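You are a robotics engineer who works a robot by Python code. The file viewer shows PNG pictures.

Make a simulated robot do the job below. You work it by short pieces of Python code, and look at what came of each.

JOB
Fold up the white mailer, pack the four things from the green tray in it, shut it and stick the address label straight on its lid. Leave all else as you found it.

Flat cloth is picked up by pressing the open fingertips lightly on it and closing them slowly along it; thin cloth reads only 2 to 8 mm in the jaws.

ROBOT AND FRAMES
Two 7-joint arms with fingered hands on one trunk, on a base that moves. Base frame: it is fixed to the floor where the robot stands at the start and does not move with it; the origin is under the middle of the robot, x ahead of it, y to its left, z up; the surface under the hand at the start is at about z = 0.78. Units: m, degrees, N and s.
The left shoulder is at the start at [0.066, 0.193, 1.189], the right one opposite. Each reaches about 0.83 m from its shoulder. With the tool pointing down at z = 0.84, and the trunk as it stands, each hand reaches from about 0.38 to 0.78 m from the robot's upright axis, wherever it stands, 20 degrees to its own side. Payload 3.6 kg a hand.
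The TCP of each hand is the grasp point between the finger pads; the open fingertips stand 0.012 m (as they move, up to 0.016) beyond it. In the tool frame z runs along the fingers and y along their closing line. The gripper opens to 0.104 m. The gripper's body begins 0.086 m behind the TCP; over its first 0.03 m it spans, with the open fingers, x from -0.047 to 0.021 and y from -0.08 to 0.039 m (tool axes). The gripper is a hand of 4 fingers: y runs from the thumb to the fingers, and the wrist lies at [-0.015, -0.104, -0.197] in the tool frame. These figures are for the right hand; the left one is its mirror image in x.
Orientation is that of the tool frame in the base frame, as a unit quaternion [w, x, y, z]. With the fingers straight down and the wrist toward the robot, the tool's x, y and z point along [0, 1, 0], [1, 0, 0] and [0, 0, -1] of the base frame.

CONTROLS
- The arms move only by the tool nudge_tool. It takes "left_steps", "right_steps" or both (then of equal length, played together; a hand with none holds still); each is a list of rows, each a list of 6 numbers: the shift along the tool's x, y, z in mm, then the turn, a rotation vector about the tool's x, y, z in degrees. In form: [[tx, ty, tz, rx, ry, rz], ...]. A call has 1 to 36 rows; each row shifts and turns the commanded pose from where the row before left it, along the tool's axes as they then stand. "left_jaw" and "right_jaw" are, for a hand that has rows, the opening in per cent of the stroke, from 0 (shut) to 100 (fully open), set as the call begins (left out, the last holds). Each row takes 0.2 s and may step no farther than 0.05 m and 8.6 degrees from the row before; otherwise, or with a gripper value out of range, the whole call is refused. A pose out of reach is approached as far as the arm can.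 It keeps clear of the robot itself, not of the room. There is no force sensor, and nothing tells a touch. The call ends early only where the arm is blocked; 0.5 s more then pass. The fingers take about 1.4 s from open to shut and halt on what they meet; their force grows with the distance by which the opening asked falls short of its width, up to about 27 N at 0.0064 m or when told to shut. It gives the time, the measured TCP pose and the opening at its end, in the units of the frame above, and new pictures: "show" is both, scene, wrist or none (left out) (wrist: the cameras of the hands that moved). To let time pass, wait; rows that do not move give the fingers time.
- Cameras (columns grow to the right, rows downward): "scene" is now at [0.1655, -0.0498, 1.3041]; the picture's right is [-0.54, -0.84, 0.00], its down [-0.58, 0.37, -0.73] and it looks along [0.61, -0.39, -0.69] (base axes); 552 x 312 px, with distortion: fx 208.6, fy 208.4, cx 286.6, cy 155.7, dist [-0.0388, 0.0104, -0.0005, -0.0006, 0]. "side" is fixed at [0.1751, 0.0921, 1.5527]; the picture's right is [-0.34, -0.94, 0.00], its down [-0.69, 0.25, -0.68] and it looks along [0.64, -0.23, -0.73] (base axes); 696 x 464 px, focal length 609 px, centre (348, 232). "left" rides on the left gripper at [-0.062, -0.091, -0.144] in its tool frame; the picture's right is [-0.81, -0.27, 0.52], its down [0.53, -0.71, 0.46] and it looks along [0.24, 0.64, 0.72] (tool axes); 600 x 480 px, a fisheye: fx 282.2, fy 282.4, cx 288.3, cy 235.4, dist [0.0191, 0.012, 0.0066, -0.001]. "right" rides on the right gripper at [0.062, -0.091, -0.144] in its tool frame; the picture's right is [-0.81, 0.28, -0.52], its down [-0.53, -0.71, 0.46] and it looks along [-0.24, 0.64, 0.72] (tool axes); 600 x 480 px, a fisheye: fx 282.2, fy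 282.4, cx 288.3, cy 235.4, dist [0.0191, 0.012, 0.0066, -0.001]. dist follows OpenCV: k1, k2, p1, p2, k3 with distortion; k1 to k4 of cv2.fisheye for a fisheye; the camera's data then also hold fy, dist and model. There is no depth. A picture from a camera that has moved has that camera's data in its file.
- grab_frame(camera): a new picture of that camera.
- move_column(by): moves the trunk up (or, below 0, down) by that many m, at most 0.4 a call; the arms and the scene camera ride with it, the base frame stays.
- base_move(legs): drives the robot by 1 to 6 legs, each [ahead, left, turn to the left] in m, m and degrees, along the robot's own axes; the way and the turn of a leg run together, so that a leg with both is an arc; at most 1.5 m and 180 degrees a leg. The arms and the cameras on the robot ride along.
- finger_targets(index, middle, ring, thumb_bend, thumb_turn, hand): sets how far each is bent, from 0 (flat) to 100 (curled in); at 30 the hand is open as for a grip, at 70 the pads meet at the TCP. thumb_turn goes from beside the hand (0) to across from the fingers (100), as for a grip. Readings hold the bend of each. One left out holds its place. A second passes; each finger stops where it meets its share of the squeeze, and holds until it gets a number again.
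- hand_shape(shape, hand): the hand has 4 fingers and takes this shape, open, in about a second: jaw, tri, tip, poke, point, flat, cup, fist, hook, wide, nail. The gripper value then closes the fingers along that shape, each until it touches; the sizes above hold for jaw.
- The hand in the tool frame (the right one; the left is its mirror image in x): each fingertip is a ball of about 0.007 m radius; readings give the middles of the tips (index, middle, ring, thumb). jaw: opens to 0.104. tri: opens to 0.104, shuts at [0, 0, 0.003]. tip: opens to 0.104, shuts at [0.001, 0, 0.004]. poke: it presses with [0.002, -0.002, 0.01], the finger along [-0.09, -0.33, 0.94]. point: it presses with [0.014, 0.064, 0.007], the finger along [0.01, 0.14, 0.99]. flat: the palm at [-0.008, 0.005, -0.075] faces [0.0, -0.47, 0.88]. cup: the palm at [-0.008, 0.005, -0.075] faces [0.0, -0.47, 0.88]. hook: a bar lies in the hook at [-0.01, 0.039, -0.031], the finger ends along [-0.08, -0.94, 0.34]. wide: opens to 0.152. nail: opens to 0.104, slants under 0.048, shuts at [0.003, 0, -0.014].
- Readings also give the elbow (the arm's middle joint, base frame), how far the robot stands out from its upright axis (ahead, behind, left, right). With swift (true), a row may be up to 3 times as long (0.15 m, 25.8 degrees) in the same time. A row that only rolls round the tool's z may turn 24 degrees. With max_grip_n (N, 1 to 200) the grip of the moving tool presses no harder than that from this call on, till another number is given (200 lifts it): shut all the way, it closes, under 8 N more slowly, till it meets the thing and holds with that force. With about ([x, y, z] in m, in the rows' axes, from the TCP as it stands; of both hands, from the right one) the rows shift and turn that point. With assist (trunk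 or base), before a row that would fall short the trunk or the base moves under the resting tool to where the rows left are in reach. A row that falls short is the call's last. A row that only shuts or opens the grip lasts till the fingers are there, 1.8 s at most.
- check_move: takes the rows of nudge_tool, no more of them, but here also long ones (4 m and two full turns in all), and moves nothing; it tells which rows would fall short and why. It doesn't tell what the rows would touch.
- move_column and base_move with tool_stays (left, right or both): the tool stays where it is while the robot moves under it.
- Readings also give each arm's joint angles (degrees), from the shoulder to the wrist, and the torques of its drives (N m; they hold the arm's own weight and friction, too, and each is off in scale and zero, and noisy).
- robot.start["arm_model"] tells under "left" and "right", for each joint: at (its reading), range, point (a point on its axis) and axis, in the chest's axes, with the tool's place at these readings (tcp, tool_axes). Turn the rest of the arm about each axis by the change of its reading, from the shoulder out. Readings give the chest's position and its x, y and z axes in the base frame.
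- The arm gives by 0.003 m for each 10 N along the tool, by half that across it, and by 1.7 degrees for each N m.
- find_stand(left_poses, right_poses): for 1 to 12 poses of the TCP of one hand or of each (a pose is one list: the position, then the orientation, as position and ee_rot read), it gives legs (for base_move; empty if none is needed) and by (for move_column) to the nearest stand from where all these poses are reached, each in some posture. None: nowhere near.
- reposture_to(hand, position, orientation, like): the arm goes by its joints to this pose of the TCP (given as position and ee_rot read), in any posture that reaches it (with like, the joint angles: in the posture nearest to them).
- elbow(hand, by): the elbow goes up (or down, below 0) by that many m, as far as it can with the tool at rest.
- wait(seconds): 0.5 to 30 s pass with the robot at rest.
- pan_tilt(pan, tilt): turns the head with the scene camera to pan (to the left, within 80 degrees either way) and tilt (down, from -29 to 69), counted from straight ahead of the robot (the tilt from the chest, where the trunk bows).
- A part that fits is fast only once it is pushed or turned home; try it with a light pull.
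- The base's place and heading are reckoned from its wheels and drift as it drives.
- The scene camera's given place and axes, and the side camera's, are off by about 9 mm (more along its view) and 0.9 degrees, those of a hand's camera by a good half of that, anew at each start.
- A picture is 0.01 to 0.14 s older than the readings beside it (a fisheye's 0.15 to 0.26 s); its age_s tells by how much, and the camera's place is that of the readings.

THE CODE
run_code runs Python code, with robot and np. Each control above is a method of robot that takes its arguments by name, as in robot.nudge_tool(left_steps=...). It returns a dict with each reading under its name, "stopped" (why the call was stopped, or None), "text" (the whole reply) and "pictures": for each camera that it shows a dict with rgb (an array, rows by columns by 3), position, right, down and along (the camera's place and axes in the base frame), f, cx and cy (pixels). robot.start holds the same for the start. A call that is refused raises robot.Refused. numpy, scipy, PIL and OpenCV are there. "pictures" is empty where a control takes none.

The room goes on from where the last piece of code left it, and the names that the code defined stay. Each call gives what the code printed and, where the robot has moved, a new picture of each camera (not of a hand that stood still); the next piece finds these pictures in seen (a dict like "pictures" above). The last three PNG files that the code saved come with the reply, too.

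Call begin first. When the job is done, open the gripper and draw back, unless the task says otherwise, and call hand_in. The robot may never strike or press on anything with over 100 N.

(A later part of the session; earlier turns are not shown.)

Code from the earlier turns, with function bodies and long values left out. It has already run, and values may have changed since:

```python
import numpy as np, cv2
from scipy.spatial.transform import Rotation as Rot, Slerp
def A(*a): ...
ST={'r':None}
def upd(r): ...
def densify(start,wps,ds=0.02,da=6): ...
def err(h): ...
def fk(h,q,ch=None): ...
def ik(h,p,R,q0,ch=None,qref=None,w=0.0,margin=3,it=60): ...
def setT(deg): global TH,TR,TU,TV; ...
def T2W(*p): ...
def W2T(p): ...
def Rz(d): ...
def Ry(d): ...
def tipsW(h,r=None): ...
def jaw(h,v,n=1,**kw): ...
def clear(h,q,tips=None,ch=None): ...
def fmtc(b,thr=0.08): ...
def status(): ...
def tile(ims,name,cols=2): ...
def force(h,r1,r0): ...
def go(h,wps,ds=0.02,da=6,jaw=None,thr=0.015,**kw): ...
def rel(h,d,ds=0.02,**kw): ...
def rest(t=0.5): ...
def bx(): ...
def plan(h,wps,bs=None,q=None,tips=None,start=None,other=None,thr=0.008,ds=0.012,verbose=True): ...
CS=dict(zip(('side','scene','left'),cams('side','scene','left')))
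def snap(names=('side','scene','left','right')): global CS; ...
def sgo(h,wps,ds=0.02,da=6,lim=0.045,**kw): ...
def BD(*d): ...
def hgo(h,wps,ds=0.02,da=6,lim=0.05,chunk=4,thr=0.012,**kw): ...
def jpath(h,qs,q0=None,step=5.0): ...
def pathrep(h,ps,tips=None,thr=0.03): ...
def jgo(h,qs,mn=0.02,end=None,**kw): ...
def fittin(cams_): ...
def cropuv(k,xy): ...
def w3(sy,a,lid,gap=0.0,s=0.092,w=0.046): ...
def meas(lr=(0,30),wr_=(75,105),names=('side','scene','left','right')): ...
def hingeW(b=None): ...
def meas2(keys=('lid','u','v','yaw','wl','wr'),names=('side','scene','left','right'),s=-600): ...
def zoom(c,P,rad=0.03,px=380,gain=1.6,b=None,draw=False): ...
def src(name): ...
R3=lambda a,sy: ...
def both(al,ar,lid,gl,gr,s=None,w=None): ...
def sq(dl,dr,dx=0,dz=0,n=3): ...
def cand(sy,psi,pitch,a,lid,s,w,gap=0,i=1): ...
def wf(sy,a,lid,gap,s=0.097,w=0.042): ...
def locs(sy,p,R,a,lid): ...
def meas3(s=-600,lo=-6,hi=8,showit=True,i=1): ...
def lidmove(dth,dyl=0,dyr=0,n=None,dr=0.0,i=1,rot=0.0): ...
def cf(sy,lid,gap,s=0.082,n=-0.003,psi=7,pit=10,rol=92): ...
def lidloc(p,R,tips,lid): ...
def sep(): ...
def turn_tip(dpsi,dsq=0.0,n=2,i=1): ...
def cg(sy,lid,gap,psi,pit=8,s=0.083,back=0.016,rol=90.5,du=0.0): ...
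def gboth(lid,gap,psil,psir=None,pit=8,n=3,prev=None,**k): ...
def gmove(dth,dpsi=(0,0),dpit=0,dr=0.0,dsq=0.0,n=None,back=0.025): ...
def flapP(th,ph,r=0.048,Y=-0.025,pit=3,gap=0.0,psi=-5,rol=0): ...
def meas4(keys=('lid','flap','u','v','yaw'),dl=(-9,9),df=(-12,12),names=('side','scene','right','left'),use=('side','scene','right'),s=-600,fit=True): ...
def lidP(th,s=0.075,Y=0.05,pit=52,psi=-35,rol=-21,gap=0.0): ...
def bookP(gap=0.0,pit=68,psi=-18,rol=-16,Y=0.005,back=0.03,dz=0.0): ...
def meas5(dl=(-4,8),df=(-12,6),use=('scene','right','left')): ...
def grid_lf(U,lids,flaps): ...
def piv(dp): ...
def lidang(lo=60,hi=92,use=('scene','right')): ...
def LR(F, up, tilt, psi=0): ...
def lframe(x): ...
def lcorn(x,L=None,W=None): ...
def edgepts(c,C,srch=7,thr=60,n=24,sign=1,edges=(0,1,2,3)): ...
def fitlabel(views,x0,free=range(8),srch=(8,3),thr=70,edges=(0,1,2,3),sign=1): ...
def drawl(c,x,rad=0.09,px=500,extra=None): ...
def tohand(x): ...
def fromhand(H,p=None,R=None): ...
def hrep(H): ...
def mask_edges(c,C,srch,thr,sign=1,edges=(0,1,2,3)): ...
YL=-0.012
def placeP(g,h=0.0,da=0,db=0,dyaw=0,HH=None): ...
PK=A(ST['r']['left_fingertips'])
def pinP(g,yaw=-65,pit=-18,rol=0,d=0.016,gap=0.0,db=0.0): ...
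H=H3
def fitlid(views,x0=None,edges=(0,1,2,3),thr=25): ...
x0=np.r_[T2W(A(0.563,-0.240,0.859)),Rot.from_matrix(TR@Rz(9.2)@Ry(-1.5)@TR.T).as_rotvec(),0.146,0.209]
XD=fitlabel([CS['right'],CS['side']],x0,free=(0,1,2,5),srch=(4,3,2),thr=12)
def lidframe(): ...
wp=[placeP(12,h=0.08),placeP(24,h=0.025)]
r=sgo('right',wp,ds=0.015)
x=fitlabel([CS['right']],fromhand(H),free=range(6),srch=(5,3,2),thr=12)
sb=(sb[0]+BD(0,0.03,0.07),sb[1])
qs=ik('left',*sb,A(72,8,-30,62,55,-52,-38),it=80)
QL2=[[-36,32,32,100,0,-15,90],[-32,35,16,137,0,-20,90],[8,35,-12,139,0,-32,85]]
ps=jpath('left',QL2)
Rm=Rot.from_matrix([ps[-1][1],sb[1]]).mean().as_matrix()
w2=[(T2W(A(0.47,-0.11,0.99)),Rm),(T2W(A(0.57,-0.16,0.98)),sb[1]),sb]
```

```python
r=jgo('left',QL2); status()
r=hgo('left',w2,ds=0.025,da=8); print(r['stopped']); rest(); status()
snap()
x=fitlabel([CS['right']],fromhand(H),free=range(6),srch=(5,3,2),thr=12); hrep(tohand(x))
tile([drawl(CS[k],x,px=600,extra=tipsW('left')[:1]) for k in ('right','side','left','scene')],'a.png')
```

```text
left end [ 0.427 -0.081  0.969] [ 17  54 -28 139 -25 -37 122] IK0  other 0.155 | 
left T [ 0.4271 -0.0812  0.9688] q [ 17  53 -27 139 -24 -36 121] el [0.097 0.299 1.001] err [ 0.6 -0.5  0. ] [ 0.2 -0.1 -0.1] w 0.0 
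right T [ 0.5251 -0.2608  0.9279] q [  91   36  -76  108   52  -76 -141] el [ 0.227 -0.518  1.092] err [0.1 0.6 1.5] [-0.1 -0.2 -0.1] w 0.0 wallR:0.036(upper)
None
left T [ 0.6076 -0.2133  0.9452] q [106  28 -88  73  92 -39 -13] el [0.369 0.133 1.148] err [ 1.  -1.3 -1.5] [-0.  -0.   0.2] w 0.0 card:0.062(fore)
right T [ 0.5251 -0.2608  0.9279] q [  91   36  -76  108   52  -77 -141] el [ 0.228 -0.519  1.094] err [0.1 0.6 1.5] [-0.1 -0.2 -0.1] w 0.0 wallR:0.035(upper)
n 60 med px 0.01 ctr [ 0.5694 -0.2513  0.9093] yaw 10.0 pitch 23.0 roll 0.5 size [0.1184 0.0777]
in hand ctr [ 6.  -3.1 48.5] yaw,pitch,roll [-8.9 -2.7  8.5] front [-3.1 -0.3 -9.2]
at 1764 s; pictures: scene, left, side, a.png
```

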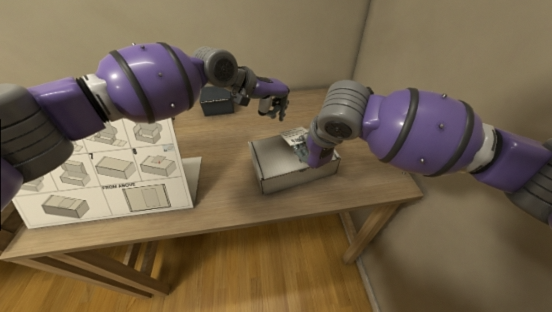

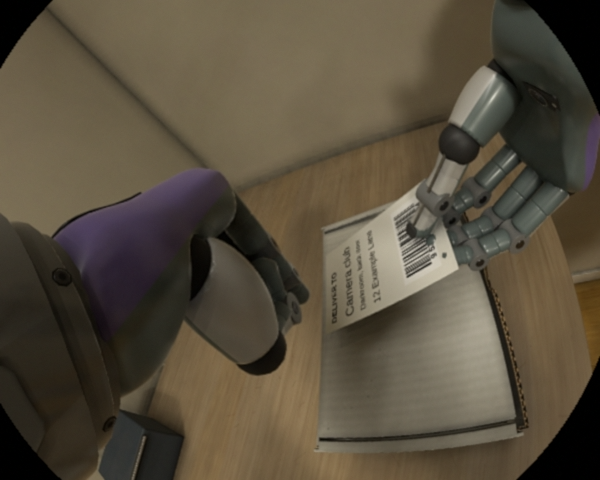

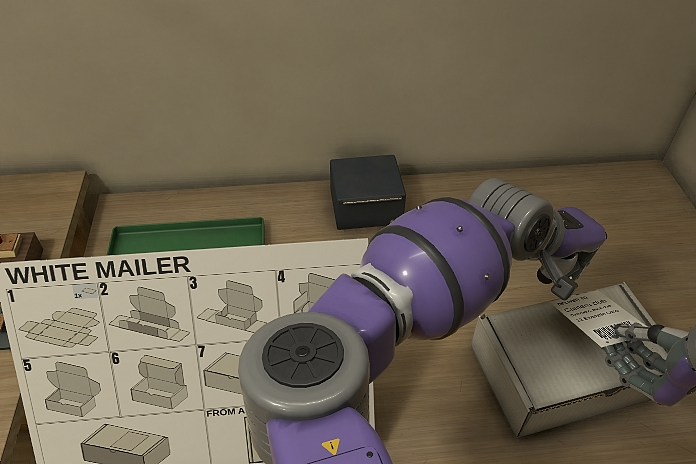

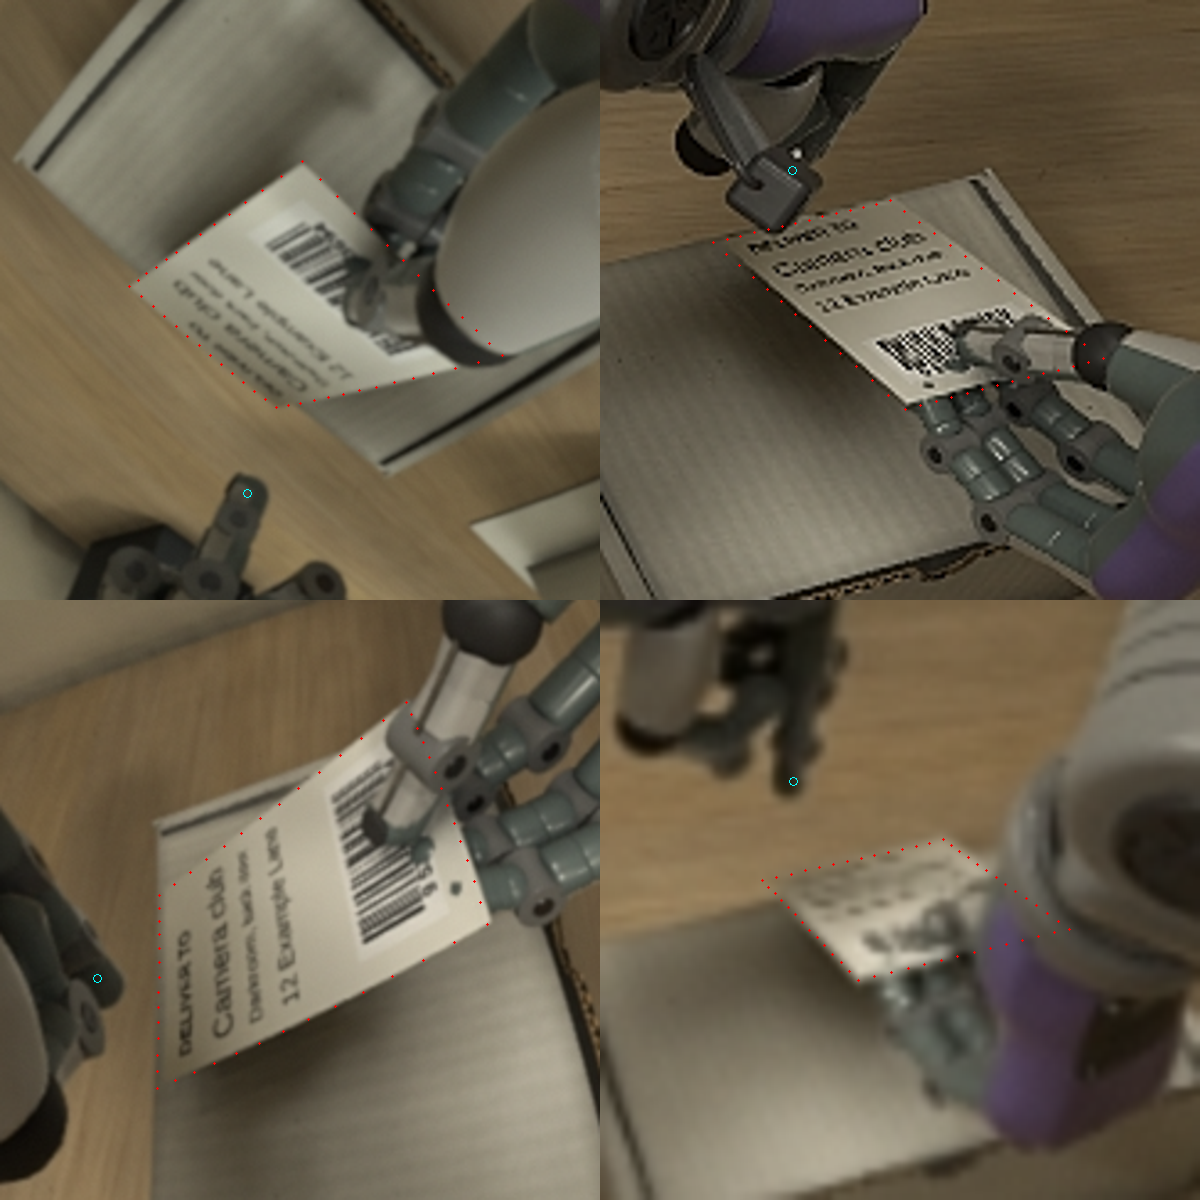

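```python
xm=fitlabel([CS['right'],CS['left'],CS['side']],x,free=range(6),srch=(4,3,2),thr=10); hrep(tohand(xm))
H=tohand(x)
def lrep(x):
    o,F=XD[:3],lframe(XD); C=(lcorn(x,0.117,0.0765)-o)@F; Q=F.T@lframe(x)
    print(' corners (mm) nearR,nearL,farL,farR',(C*1000).round(1).tolist(),'far-edge yaw %.1f  side yaw %.1f'%(np.degrees(np.arctan2(-Q[0,1],Q[1,1])),np.degrees(np.arctan2(Q[1,0],Q[0,0]))))
lrep(x); lrep(xm)
wp=[placeP(19,h=0.005)]
plan('right',wp+[(wp[0][0]+BD(-0.02,0,-0.005),None),(wp[0][0]+BD(-0.04,0,0.03),None)])
r=go('right',wp,ds=0.006,thr=0.012); rest(); status()
snap()
x=fitlabel([CS['right']],fromhand(H),free=range(6),srch=(5,3,2),thr=10); hrep(tohand(x)); lrep(x)
xm=fitlabel([CS['right'],CS['left'],CS['side']],x,free=range(6),srch=(4,3,2),thr=10); lrep(xm)
tile([drawl(CS[k],x,px=600) for k in ('right','side','left','scene')],'a.png')
```

```text
n 101 med px 0.02 ctr [ 0.5685 -0.2517  0.9103] yaw 9.9 pitch 23.2 roll 0.0 size [0.1184 0.0777]
in hand ctr [ 6.1 -3.6 47.2] yaw,pitch,roll [-8.9 -2.5  8. ] front [ -3.   -1.  -10.6]
 corners (mm) nearR,nearL,farL,farR [[-47.2, -50.1, 73.4], [-47.7, 26.4, 74.1], [58.8, 27.4, 25.6], [59.2, -49.0, 24.9]] far-edge yaw 0.3  side yaw 0.6
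 corners (mm) nearR,nearL,farL,farR [[-48.0, -50.3, 74.9], [-48.6, 26.2, 75.0], [57.7, 27.1, 26.1], [58.4, -49.4, 26.1]] far-edge yaw 0.5  side yaw 0.5
0 q [  86   37  -78  110   41  -71 -137]  wallR:0.032(upper)  | 
1 q [  84   40  -79  114   39  -71 -135]  wallR:0.023(upper)  | 
2 q [  87   43  -77  121   42  -76 -133]  wallR:0.011(upper)  | 
left T [ 0.6076 -0.2133  0.9452] q [106  28 -88  73  92 -39 -13] el [0.369 0.133 1.148] err [ 1.  -1.3 -1.5] [-0.  -0.   0.2] w 0.0 card:0.062(fore)
right T [ 0.522  -0.2617  0.8994] q [  86   38  -78  110   41  -71 -137] el [ 0.213 -0.522  1.071] err [ 0.3 -0.1  1.4] [-0.3  0.   0. ] w 0.0 wallR:0.031(upper)
n 75 med px 0.01 ctr [ 0.5695 -0.2523  0.8829] yaw 9.5 pitch 17.8 roll 0.1 size [0.1184 0.0777]
in hand ctr [ 6.2 -1.5 50.7] yaw,pitch,roll [-8.7 -2.5  8.9] front [-2.7  1.  -7.1]
 corners (mm) nearR,nearL,farL,farR [[-50.2, -50.7, 42.3], [-50.2, 25.8, 42.5], [60.2, 26.0, 3.8], [60.2, -50.5, 3.6]] far-edge yaw 0.0  side yaw 0.1
n 126 med px 0.02 ctr [ 0.5684 -0.2528  0.8841] yaw 9.4 pitch 17.9 roll -0.3 size [0.1184 0.0777]
 corners (mm) nearR,nearL,farL,farR [[-51.2, -51.0, 44.0], [-51.3, 25.5, 43.6], [59.0, 25.5, 4.6], [59.2, -51.0, 5.1]] far-edge yaw 0.1  side yaw 0.0
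at 1767 s; pictures: scene, right, side, a.png
```

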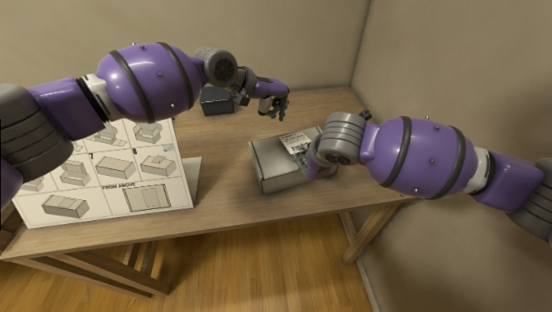

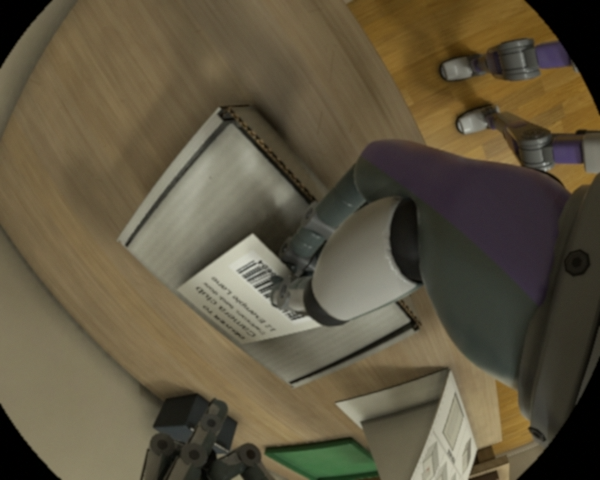

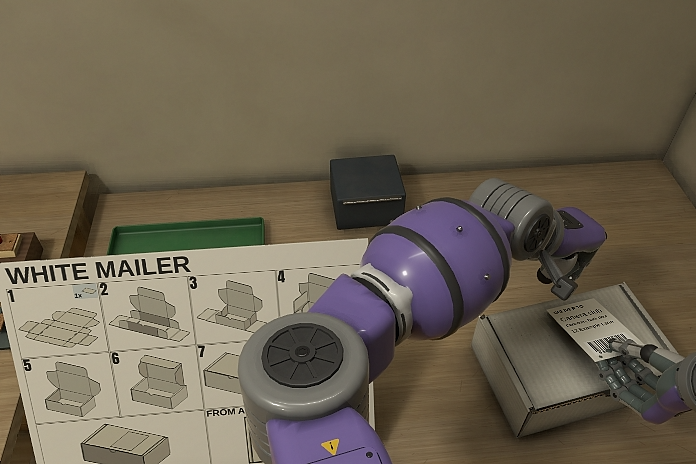

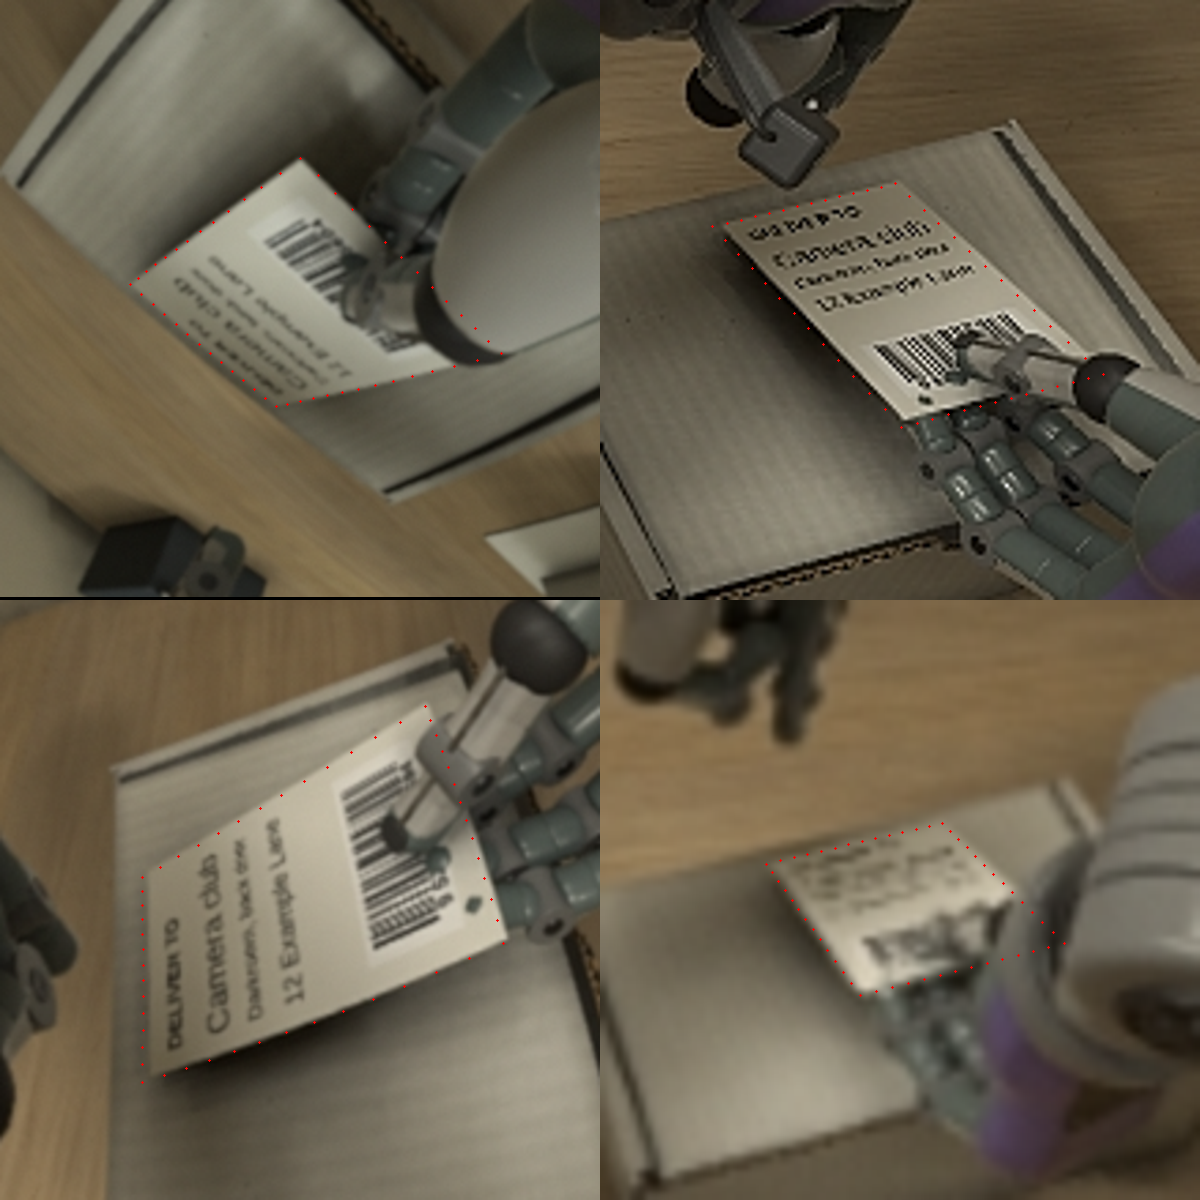

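```python
r=upd(robot.elbow(hand='right',by=-0.04)); status()
H=tohand(xm); hrep(H)
r=go('right',[placeP(18.5,h=-0.0005)],ds=0.003,thr=0.012); rest(); status()
kp=dict(yaw=-72,pit=-10,d=0.02)
wl=[pinP(18.5,gap=0.03,**kp),pinP(18.5,gap=0.006,**kp)]
plan('left',wl,tips=PK)
r=go('left',wl,ds=0.01); rest(); status()
snap()
x=fitlabel([CS['right']],fromhand(H),free=range(6),srch=(5,3,2),thr=10); lrep(x)
xm=fitlabel([CS['right'],CS['left'],CS['side']],x,free=range(6),srch=(4,3,2),thr=10); lrep(xm)
print('tip in label',((tipsW('left')[0]-xm[:3])@lframe(xm)*1000).round(1))
tile([drawl(CS[k],xm,px=600,extra=tipsW('left')[:1]) for k in ('right','side','left','scene')],'a.png')
```

```text
left T [ 0.6076 -0.213   0.9453] q [105  28 -88  73  92 -39 -13] el [0.365 0.134 1.148] err [ 1.1 -1.1 -1.4] [-0.  -0.   0.2] w 0.0 card:0.062(fore)
right T [ 0.5219 -0.2617  0.8994] q [  75   35  -65  110   37  -77 -145] el [ 0.197 -0.51   1.031] err [ 0.3 -0.1  1.4] [-0.3  0.1  0.1] w 0.0 wallR:0.046(upper)
in hand ctr [ 6.5 -2.4 49.3] yaw,pitch,roll [-8.8 -2.5  8.4] front [-2.5  0.2 -8.5]
left T [ 0.6076 -0.2133  0.9452] q [105  28 -88  73  92 -39 -13] el [0.369 0.132 1.151] err [ 1.  -1.3 -1.5] [-0.  -0.   0.2] w 0.0 card:0.062(fore)
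right T [ 0.5211 -0.261   0.8934] q [  74   35  -66  110   35  -76 -144] el [ 0.193 -0.508  1.03 ] err [0.3 0.2 1.1] [-0.3 -0.1 -0.3] w 0.0 wallR:0.047(upper)
0 q [102  20 -88  63  93 -36 -18]    | 
1 q [100  20 -89  63  91 -34 -18]    | 
left T [ 0.6085 -0.242   0.8824] q [100  20 -89  63  92 -33 -18] el [0.366 0.094 1.118] err [0.2 0.1 0. ] [-0.  -0.   0.2] w 0.0 card:0.062(fore)
right T [ 0.5211 -0.2611  0.8934] q [  74   35  -65  110   35  -76 -144] el [ 0.191 -0.507  1.027] err [0.3 0.1 1.1] [-0.3 -0.1 -0.3] w 0.0 wallR:0.047(upper)
n 60 med px 0.01 ctr [ 0.5692 -0.251   0.8788] yaw 9.2 pitch 16.9 roll 0.2 size [0.1184 0.0777]
 corners (mm) nearR,nearL,farL,farR [[-50.9, -49.1, 37.4], [-50.4, 27.4, 37.7], [60.6, 26.9, 0.6], [60.1, -49.6, 0.3]] far-edge yaw -0.3  side yaw -0.3
n 88 med px 0.02 ctr [ 0.5693 -0.2514  0.8799] yaw 9.3 pitch 18.1 roll -0.4 size [0.1184 0.0777]
 corners (mm) nearR,nearL,farL,farR [[-50.2, -49.7, 39.9], [-50.2, 26.8, 39.4], [60.0, 26.6, 0.2], [60.1, -49.9, 0.7]] far-edge yaw 0.0  side yaw -0.1
tip in label [36.2  0.9 11.8]
at 1772 s; pictures: scene, right, left, side, a.png
```

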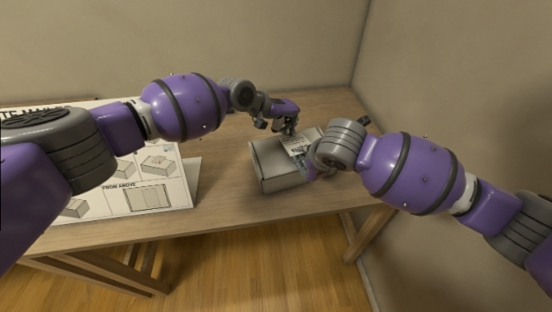

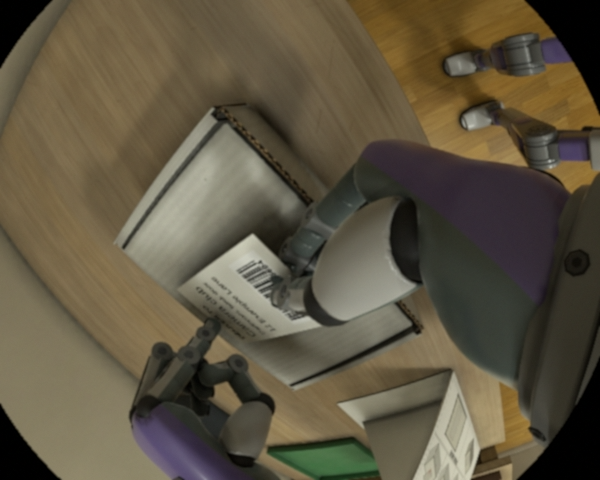

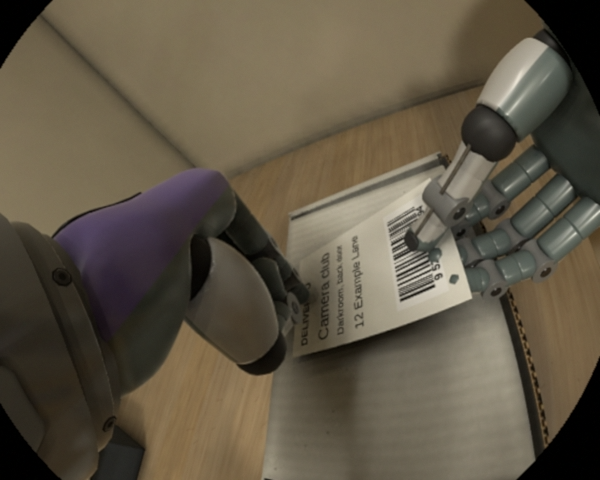

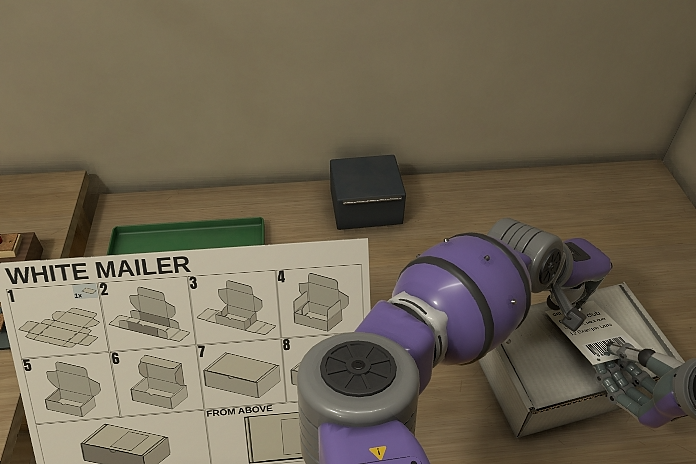

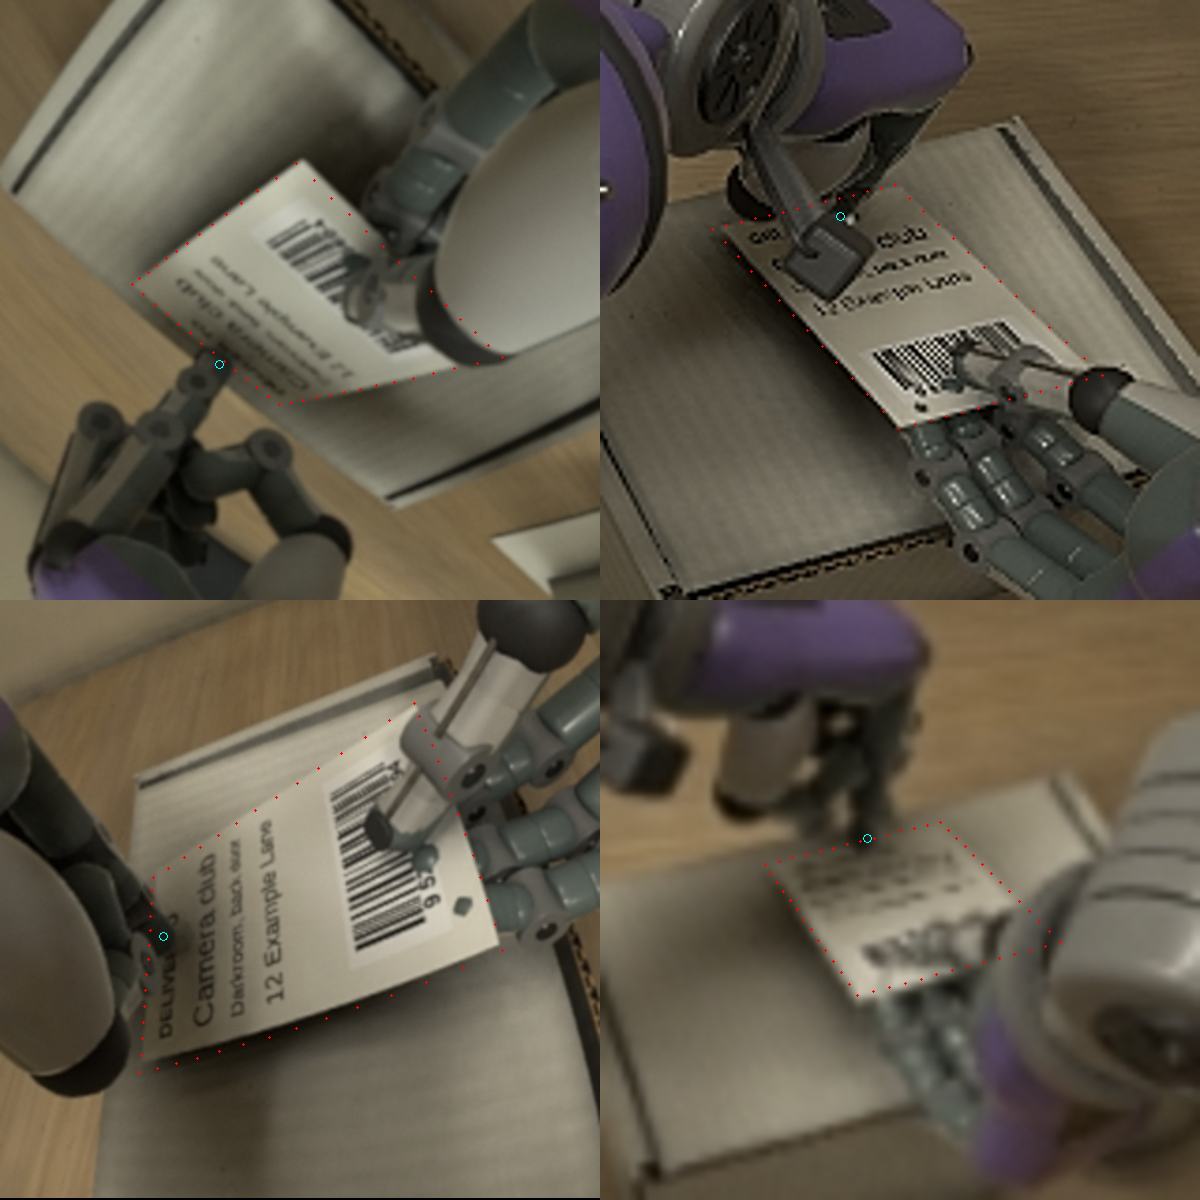

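```python
kp=dict(yaw=-72,pit=-10,d=0.012)
r=go('left',[pinP(18.5,gap=0.005,**kp)],ds=0.004); R0=rest()
for i in range(7):
    r=rel('left',A(0,0,-0.0015),thr=None); r=rest(); F=force('left',r,R0); tl=((tipsW('left')[0]-xm[:3])@lframe(xm)*1000)
    print(i,'err',W2T(err('left')[0]).round(1),'F',F.round(1),'tip',tl.round(1),r['left_fingertips'][0])
    if i>=4 and F[2]>3: break
snap()
x=fitlabel([CS['right']],xm,free=range(6),srch=(5,3,2),thr=10); lrep(x)
tile([drawl(CS[k],x,px=600,extra=tipsW('left')[:1]) for k in ('right','left')],'a.png')
```

```text
0 err [ 2.2 -1.1  1.5] F [-0.5  1.8  1.6] tip [45.9 -0.5 11.5] [-0.0026, 0.0008, 0.0027]
1 err [ 2.2 -0.6 -0.5] F [-0.6  1.8  1.4] tip [47.1 -0.   8.2] [-0.0026, 0.0008, 0.0027]
2 err [ 3.5 -0.2  0.3] F [-0.2  1.4  1.6] tip [48.6  0.1  8. ] [-0.0026, 0.0008, 0.0027]
3 err [ 2.7 -0.5 -0.2] F [0.5 1.3 0.4] tip [48.4 -0.   5.8] [-0.0026, 0.0008, 0.0027]
4 err [ 2.5 -0.4  0.8] F [-0.4  2.3  1.5] tip [48.4  0.2  5.3] [-0.0026, 0.0008, 0.0027]
5 err [ 2.7 -0.8 -0.5] F [0.1 1.5 1.5] tip [49.4 -0.3  2.6] [-0.0026, 0.0008, 0.0027]
6 err [ 1.9 -1.   1.2] F [0.  1.6 1.5] tip [48.5 -0.3  2.6] [-0.0026, 0.0008, 0.0027]
n 71 med px 0.02 ctr [ 0.5687 -0.2508  0.8756] yaw 9.2 pitch 20.4 roll 0.1 size [0.1184 0.0777]
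 corners (mm) nearR,nearL,farL,farR [[-50.1, -48.9, 37.5], [-49.8, 27.6, 37.6], [58.8, 27.3, -6.0], [58.5, -49.2, -6.1]] far-edge yaw -0.2  side yaw -0.2
at 1780 s; pictures: scene, left, side, a.png
```

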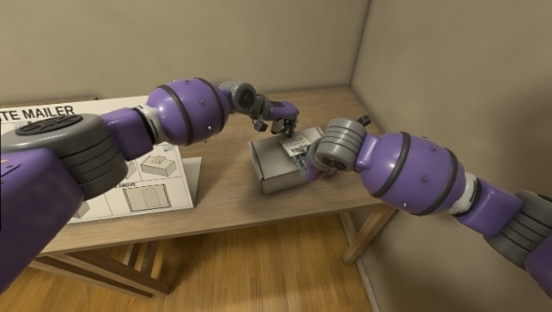

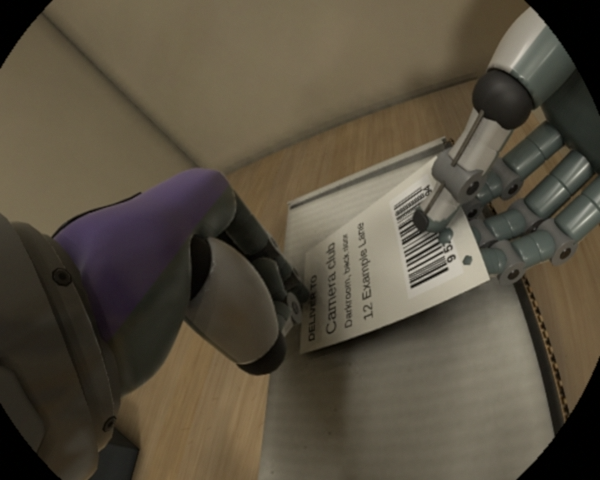

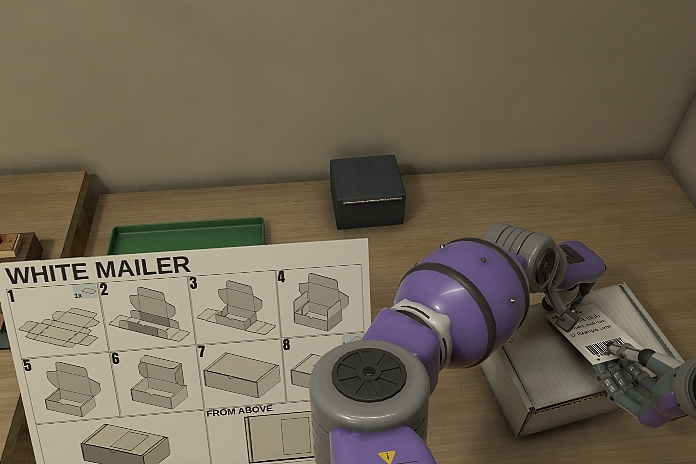

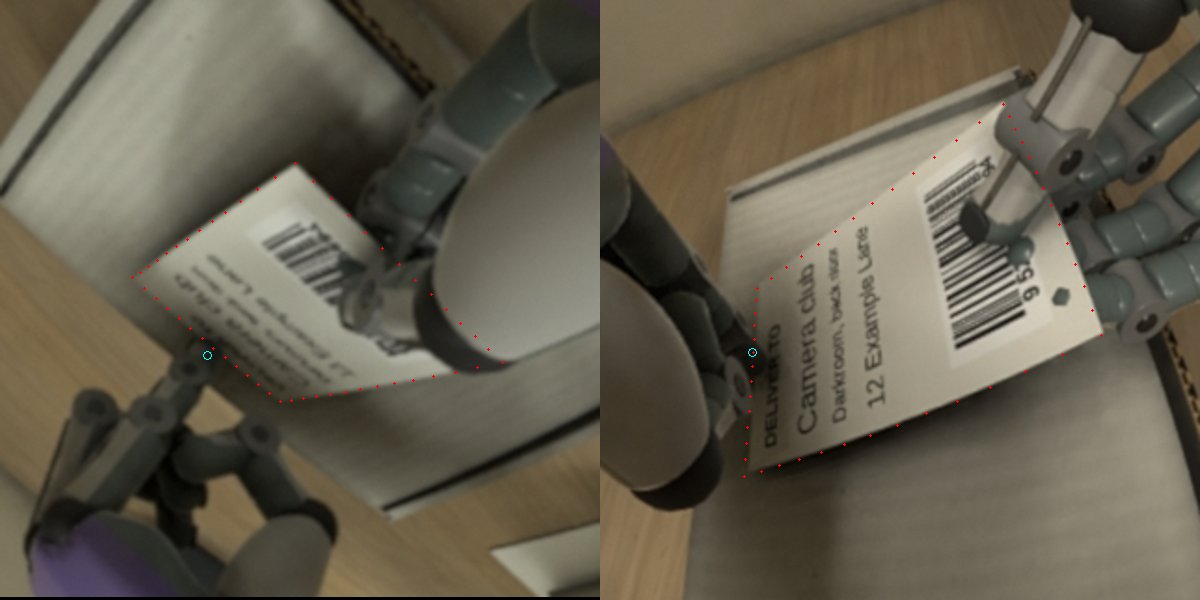

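```python
for i in range(5):
    r=rel('left',A(0,0,-0.0015),thr=None); r=rest(); F=force('left',r,R0)
    print(i,'err',W2T(err('left')[0]).round(1),'F',F.round(1),'tip z',round(tipsW('left')[0][2],4),r['left_fingertips'][0])
    if F[2]>4 or err('left')[0][2]>3: break
snap()
x=fitlabel([CS['right']],x,free=range(6),srch=(5,3,2),thr=10); lrep(x)
tile([drawl(CS[k],x,px=600,extra=tipsW('left')[:1]) for k in ('right','left')],'a.png')
```

```text
0 err [2.5 0.3 1.4] F [0.4 0.8 3.6] tip z 0.8659 [-0.0018, 0.0015, 0.0029]
1 err [2.4 0.4 3.1] F [1.1 0.9 7.1] tip z 0.8662 [-0.0022, -0.0002, 0.0025]
n 65 med px 0.01 ctr [ 0.5684 -0.2507  0.8751] yaw 9.3 pitch 20.7 roll 0.6 size [0.1184 0.0777]
 corners (mm) nearR,nearL,farL,farR [[-50.4, -48.7, 37.0], [-49.9, 27.8, 37.9], [58.4, 27.6, -6.4], [57.9, -48.9, -7.2]] far-edge yaw -0.4  side yaw -0.1
at 1782 s; pictures: scene, side, a.png
```

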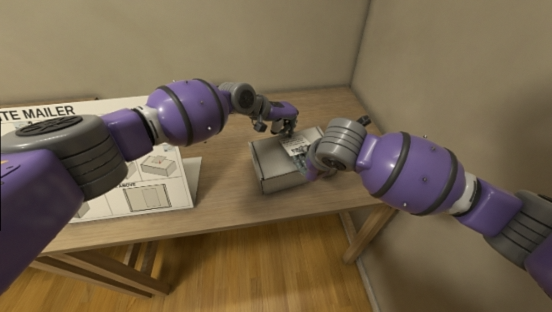

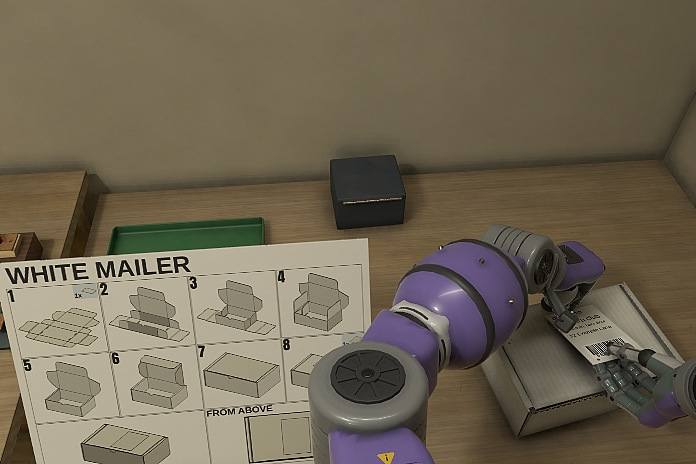

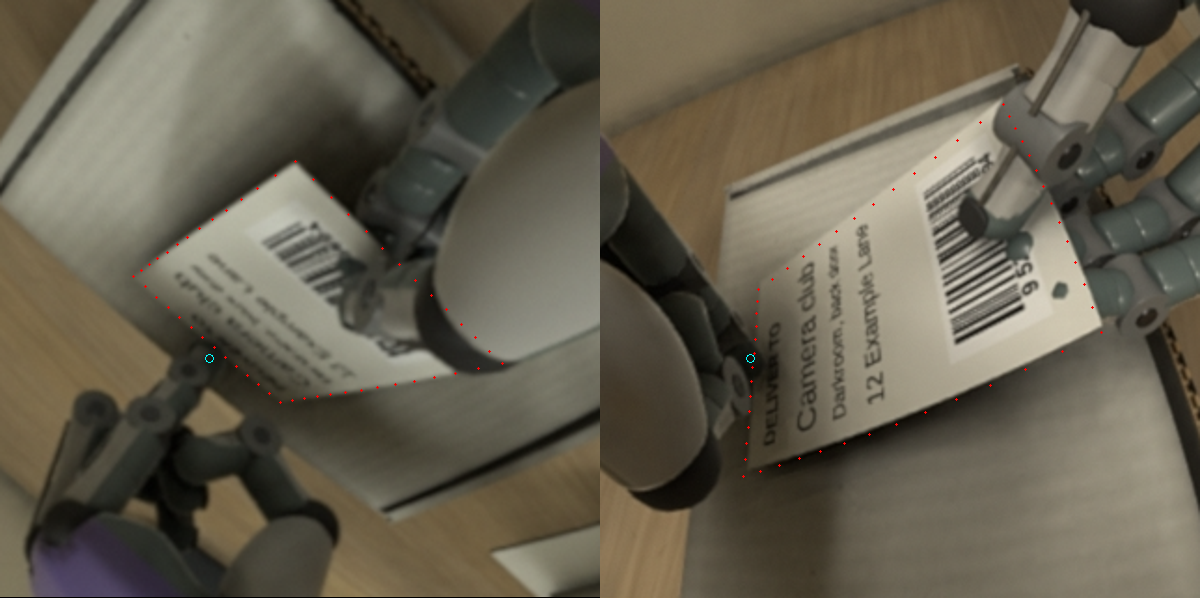

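```python
jaw('right',16,n=5); rest(); print(ST['r']['right_fingertips'],force('left',ST['r'],R0).round(1))
snap()
xg=x.copy(); 
x=fitlabel([CS['right']],x,free=range(6),srch=(8,5,3,2),thr=10); lrep(x)
xm=fitlabel([CS['right'],CS['left'],CS['side']],x,free=range(6),srch=(4,3,2),thr=10); lrep(xm)
tile([drawl(CS[k],xm,px=600,extra=tipsW('left')[:1]) for k in ('right','left','side','scene')],'a.png')
```

```text
[[0.0051, 0.0146, 0.0035], [-0.0115, 0.016, 0.0036], [-0.0264, 0.0161, 0.0006], [0.0, -0.0162, 0.0032]] [0.2 0.9 4.9]
n 32 med px 0.02 ctr [ 0.5677 -0.2455  0.8698] yaw 4.4 pitch 20.7 roll 1.3 size [0.1184 0.0777]
 corners (mm) nearR,nearL,farL,farR [[-53.6, -38.7, 31.3], [-46.2, 37.4, 32.9], [61.6, 27.9, -11.4], [54.3, -48.2, -13.0]] far-edge yaw -5.5  side yaw -5.0
n 54 med px 0.02 ctr [ 0.5679 -0.2467  0.8718] yaw 4.1 pitch 20.4 roll -0.0 size [0.1184 0.0777]
 corners (mm) nearR,nearL,farL,farR [[-53.6, -39.6, 33.8], [-46.5, 36.6, 33.6], [61.7, 26.4, -9.9], [54.5, -49.8, -9.7]] far-edge yaw -5.3  side yaw -5.4
at 1785 s; pictures: scene, right, side, a.png
```

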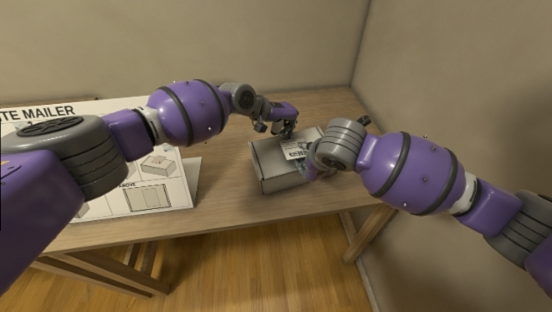

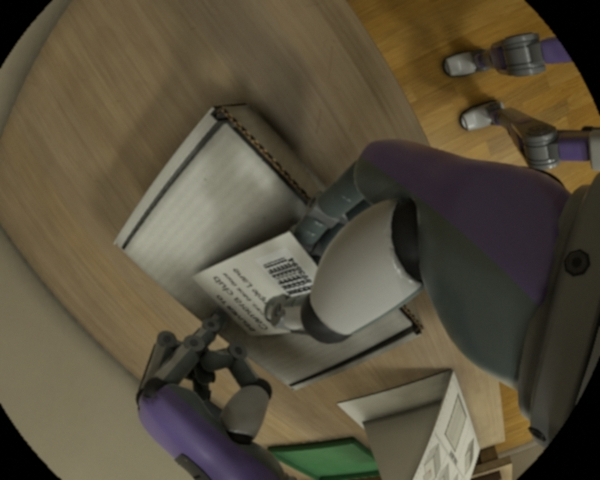

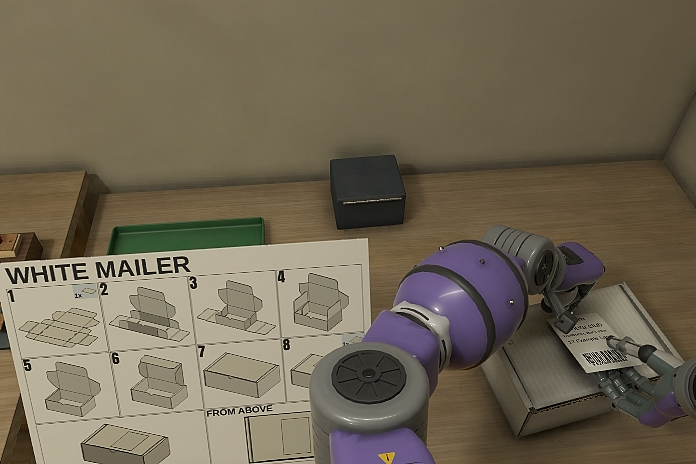

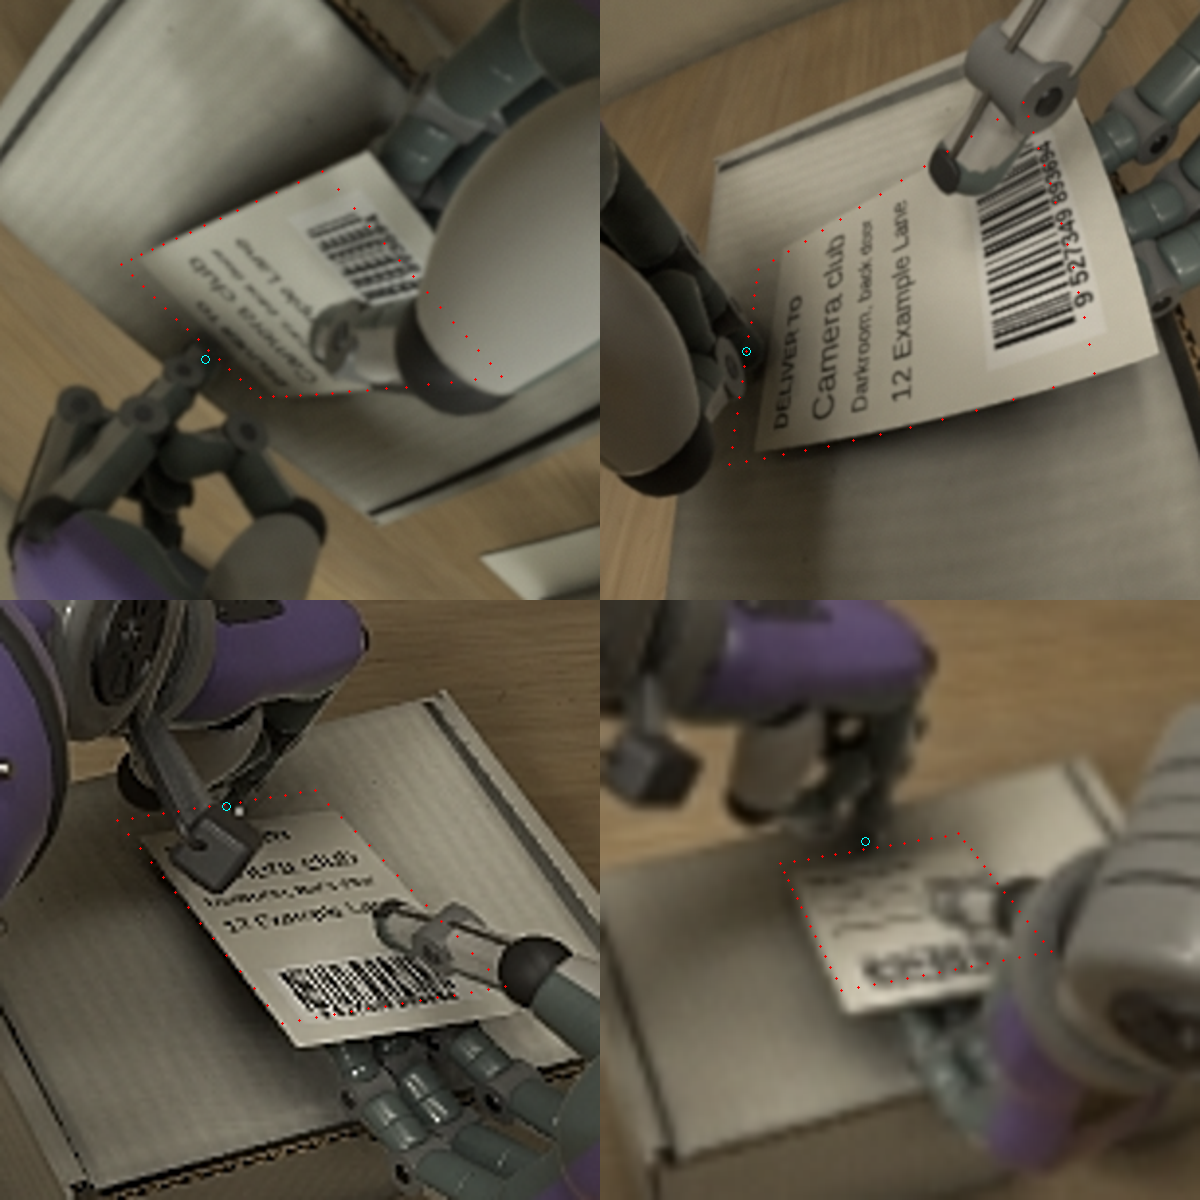

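```python
r=rel('left',A(0,0,0.025)+BD(0.003,0,0),ds=0.005,thr=None); rest()
snap(); xg=xm.copy(); xg[:3]+=lframe(XD)@A(-0.011,0,0.007)
xa=fitlabel([CS['right'],CS['left'],CS['side']],xg,free=range(6),srch=(10,6,4,3,2),thr=10); lrep(xa); hrep(tohand(xa))
tile([drawl(CS[k],xa,px=600,extra=tipsW('left')[:1]) for k in ('right','left','side','scene')],'a.png')
```

```text
n 117 med px 0.03 ctr [ 0.5573 -0.2467  0.8744] yaw 3.5 pitch 19.9 roll 0.6 size [0.1184 0.0777]
 corners (mm) nearR,nearL,farL,farR [[-64.6, -37.1, 35.8], [-56.3, 38.9, 36.4], [52.0, 27.5, -6.2], [43.8, -48.6, -6.8]] far-edge yaw -6.2  side yaw -6.0
in hand ctr [-3.   4.  43.1] yaw,pitch,roll [-13.6   1.4  11.1] front [-16.7   2.6 -13.8]
at 1787 s; pictures: scene, left, side, a.png
```

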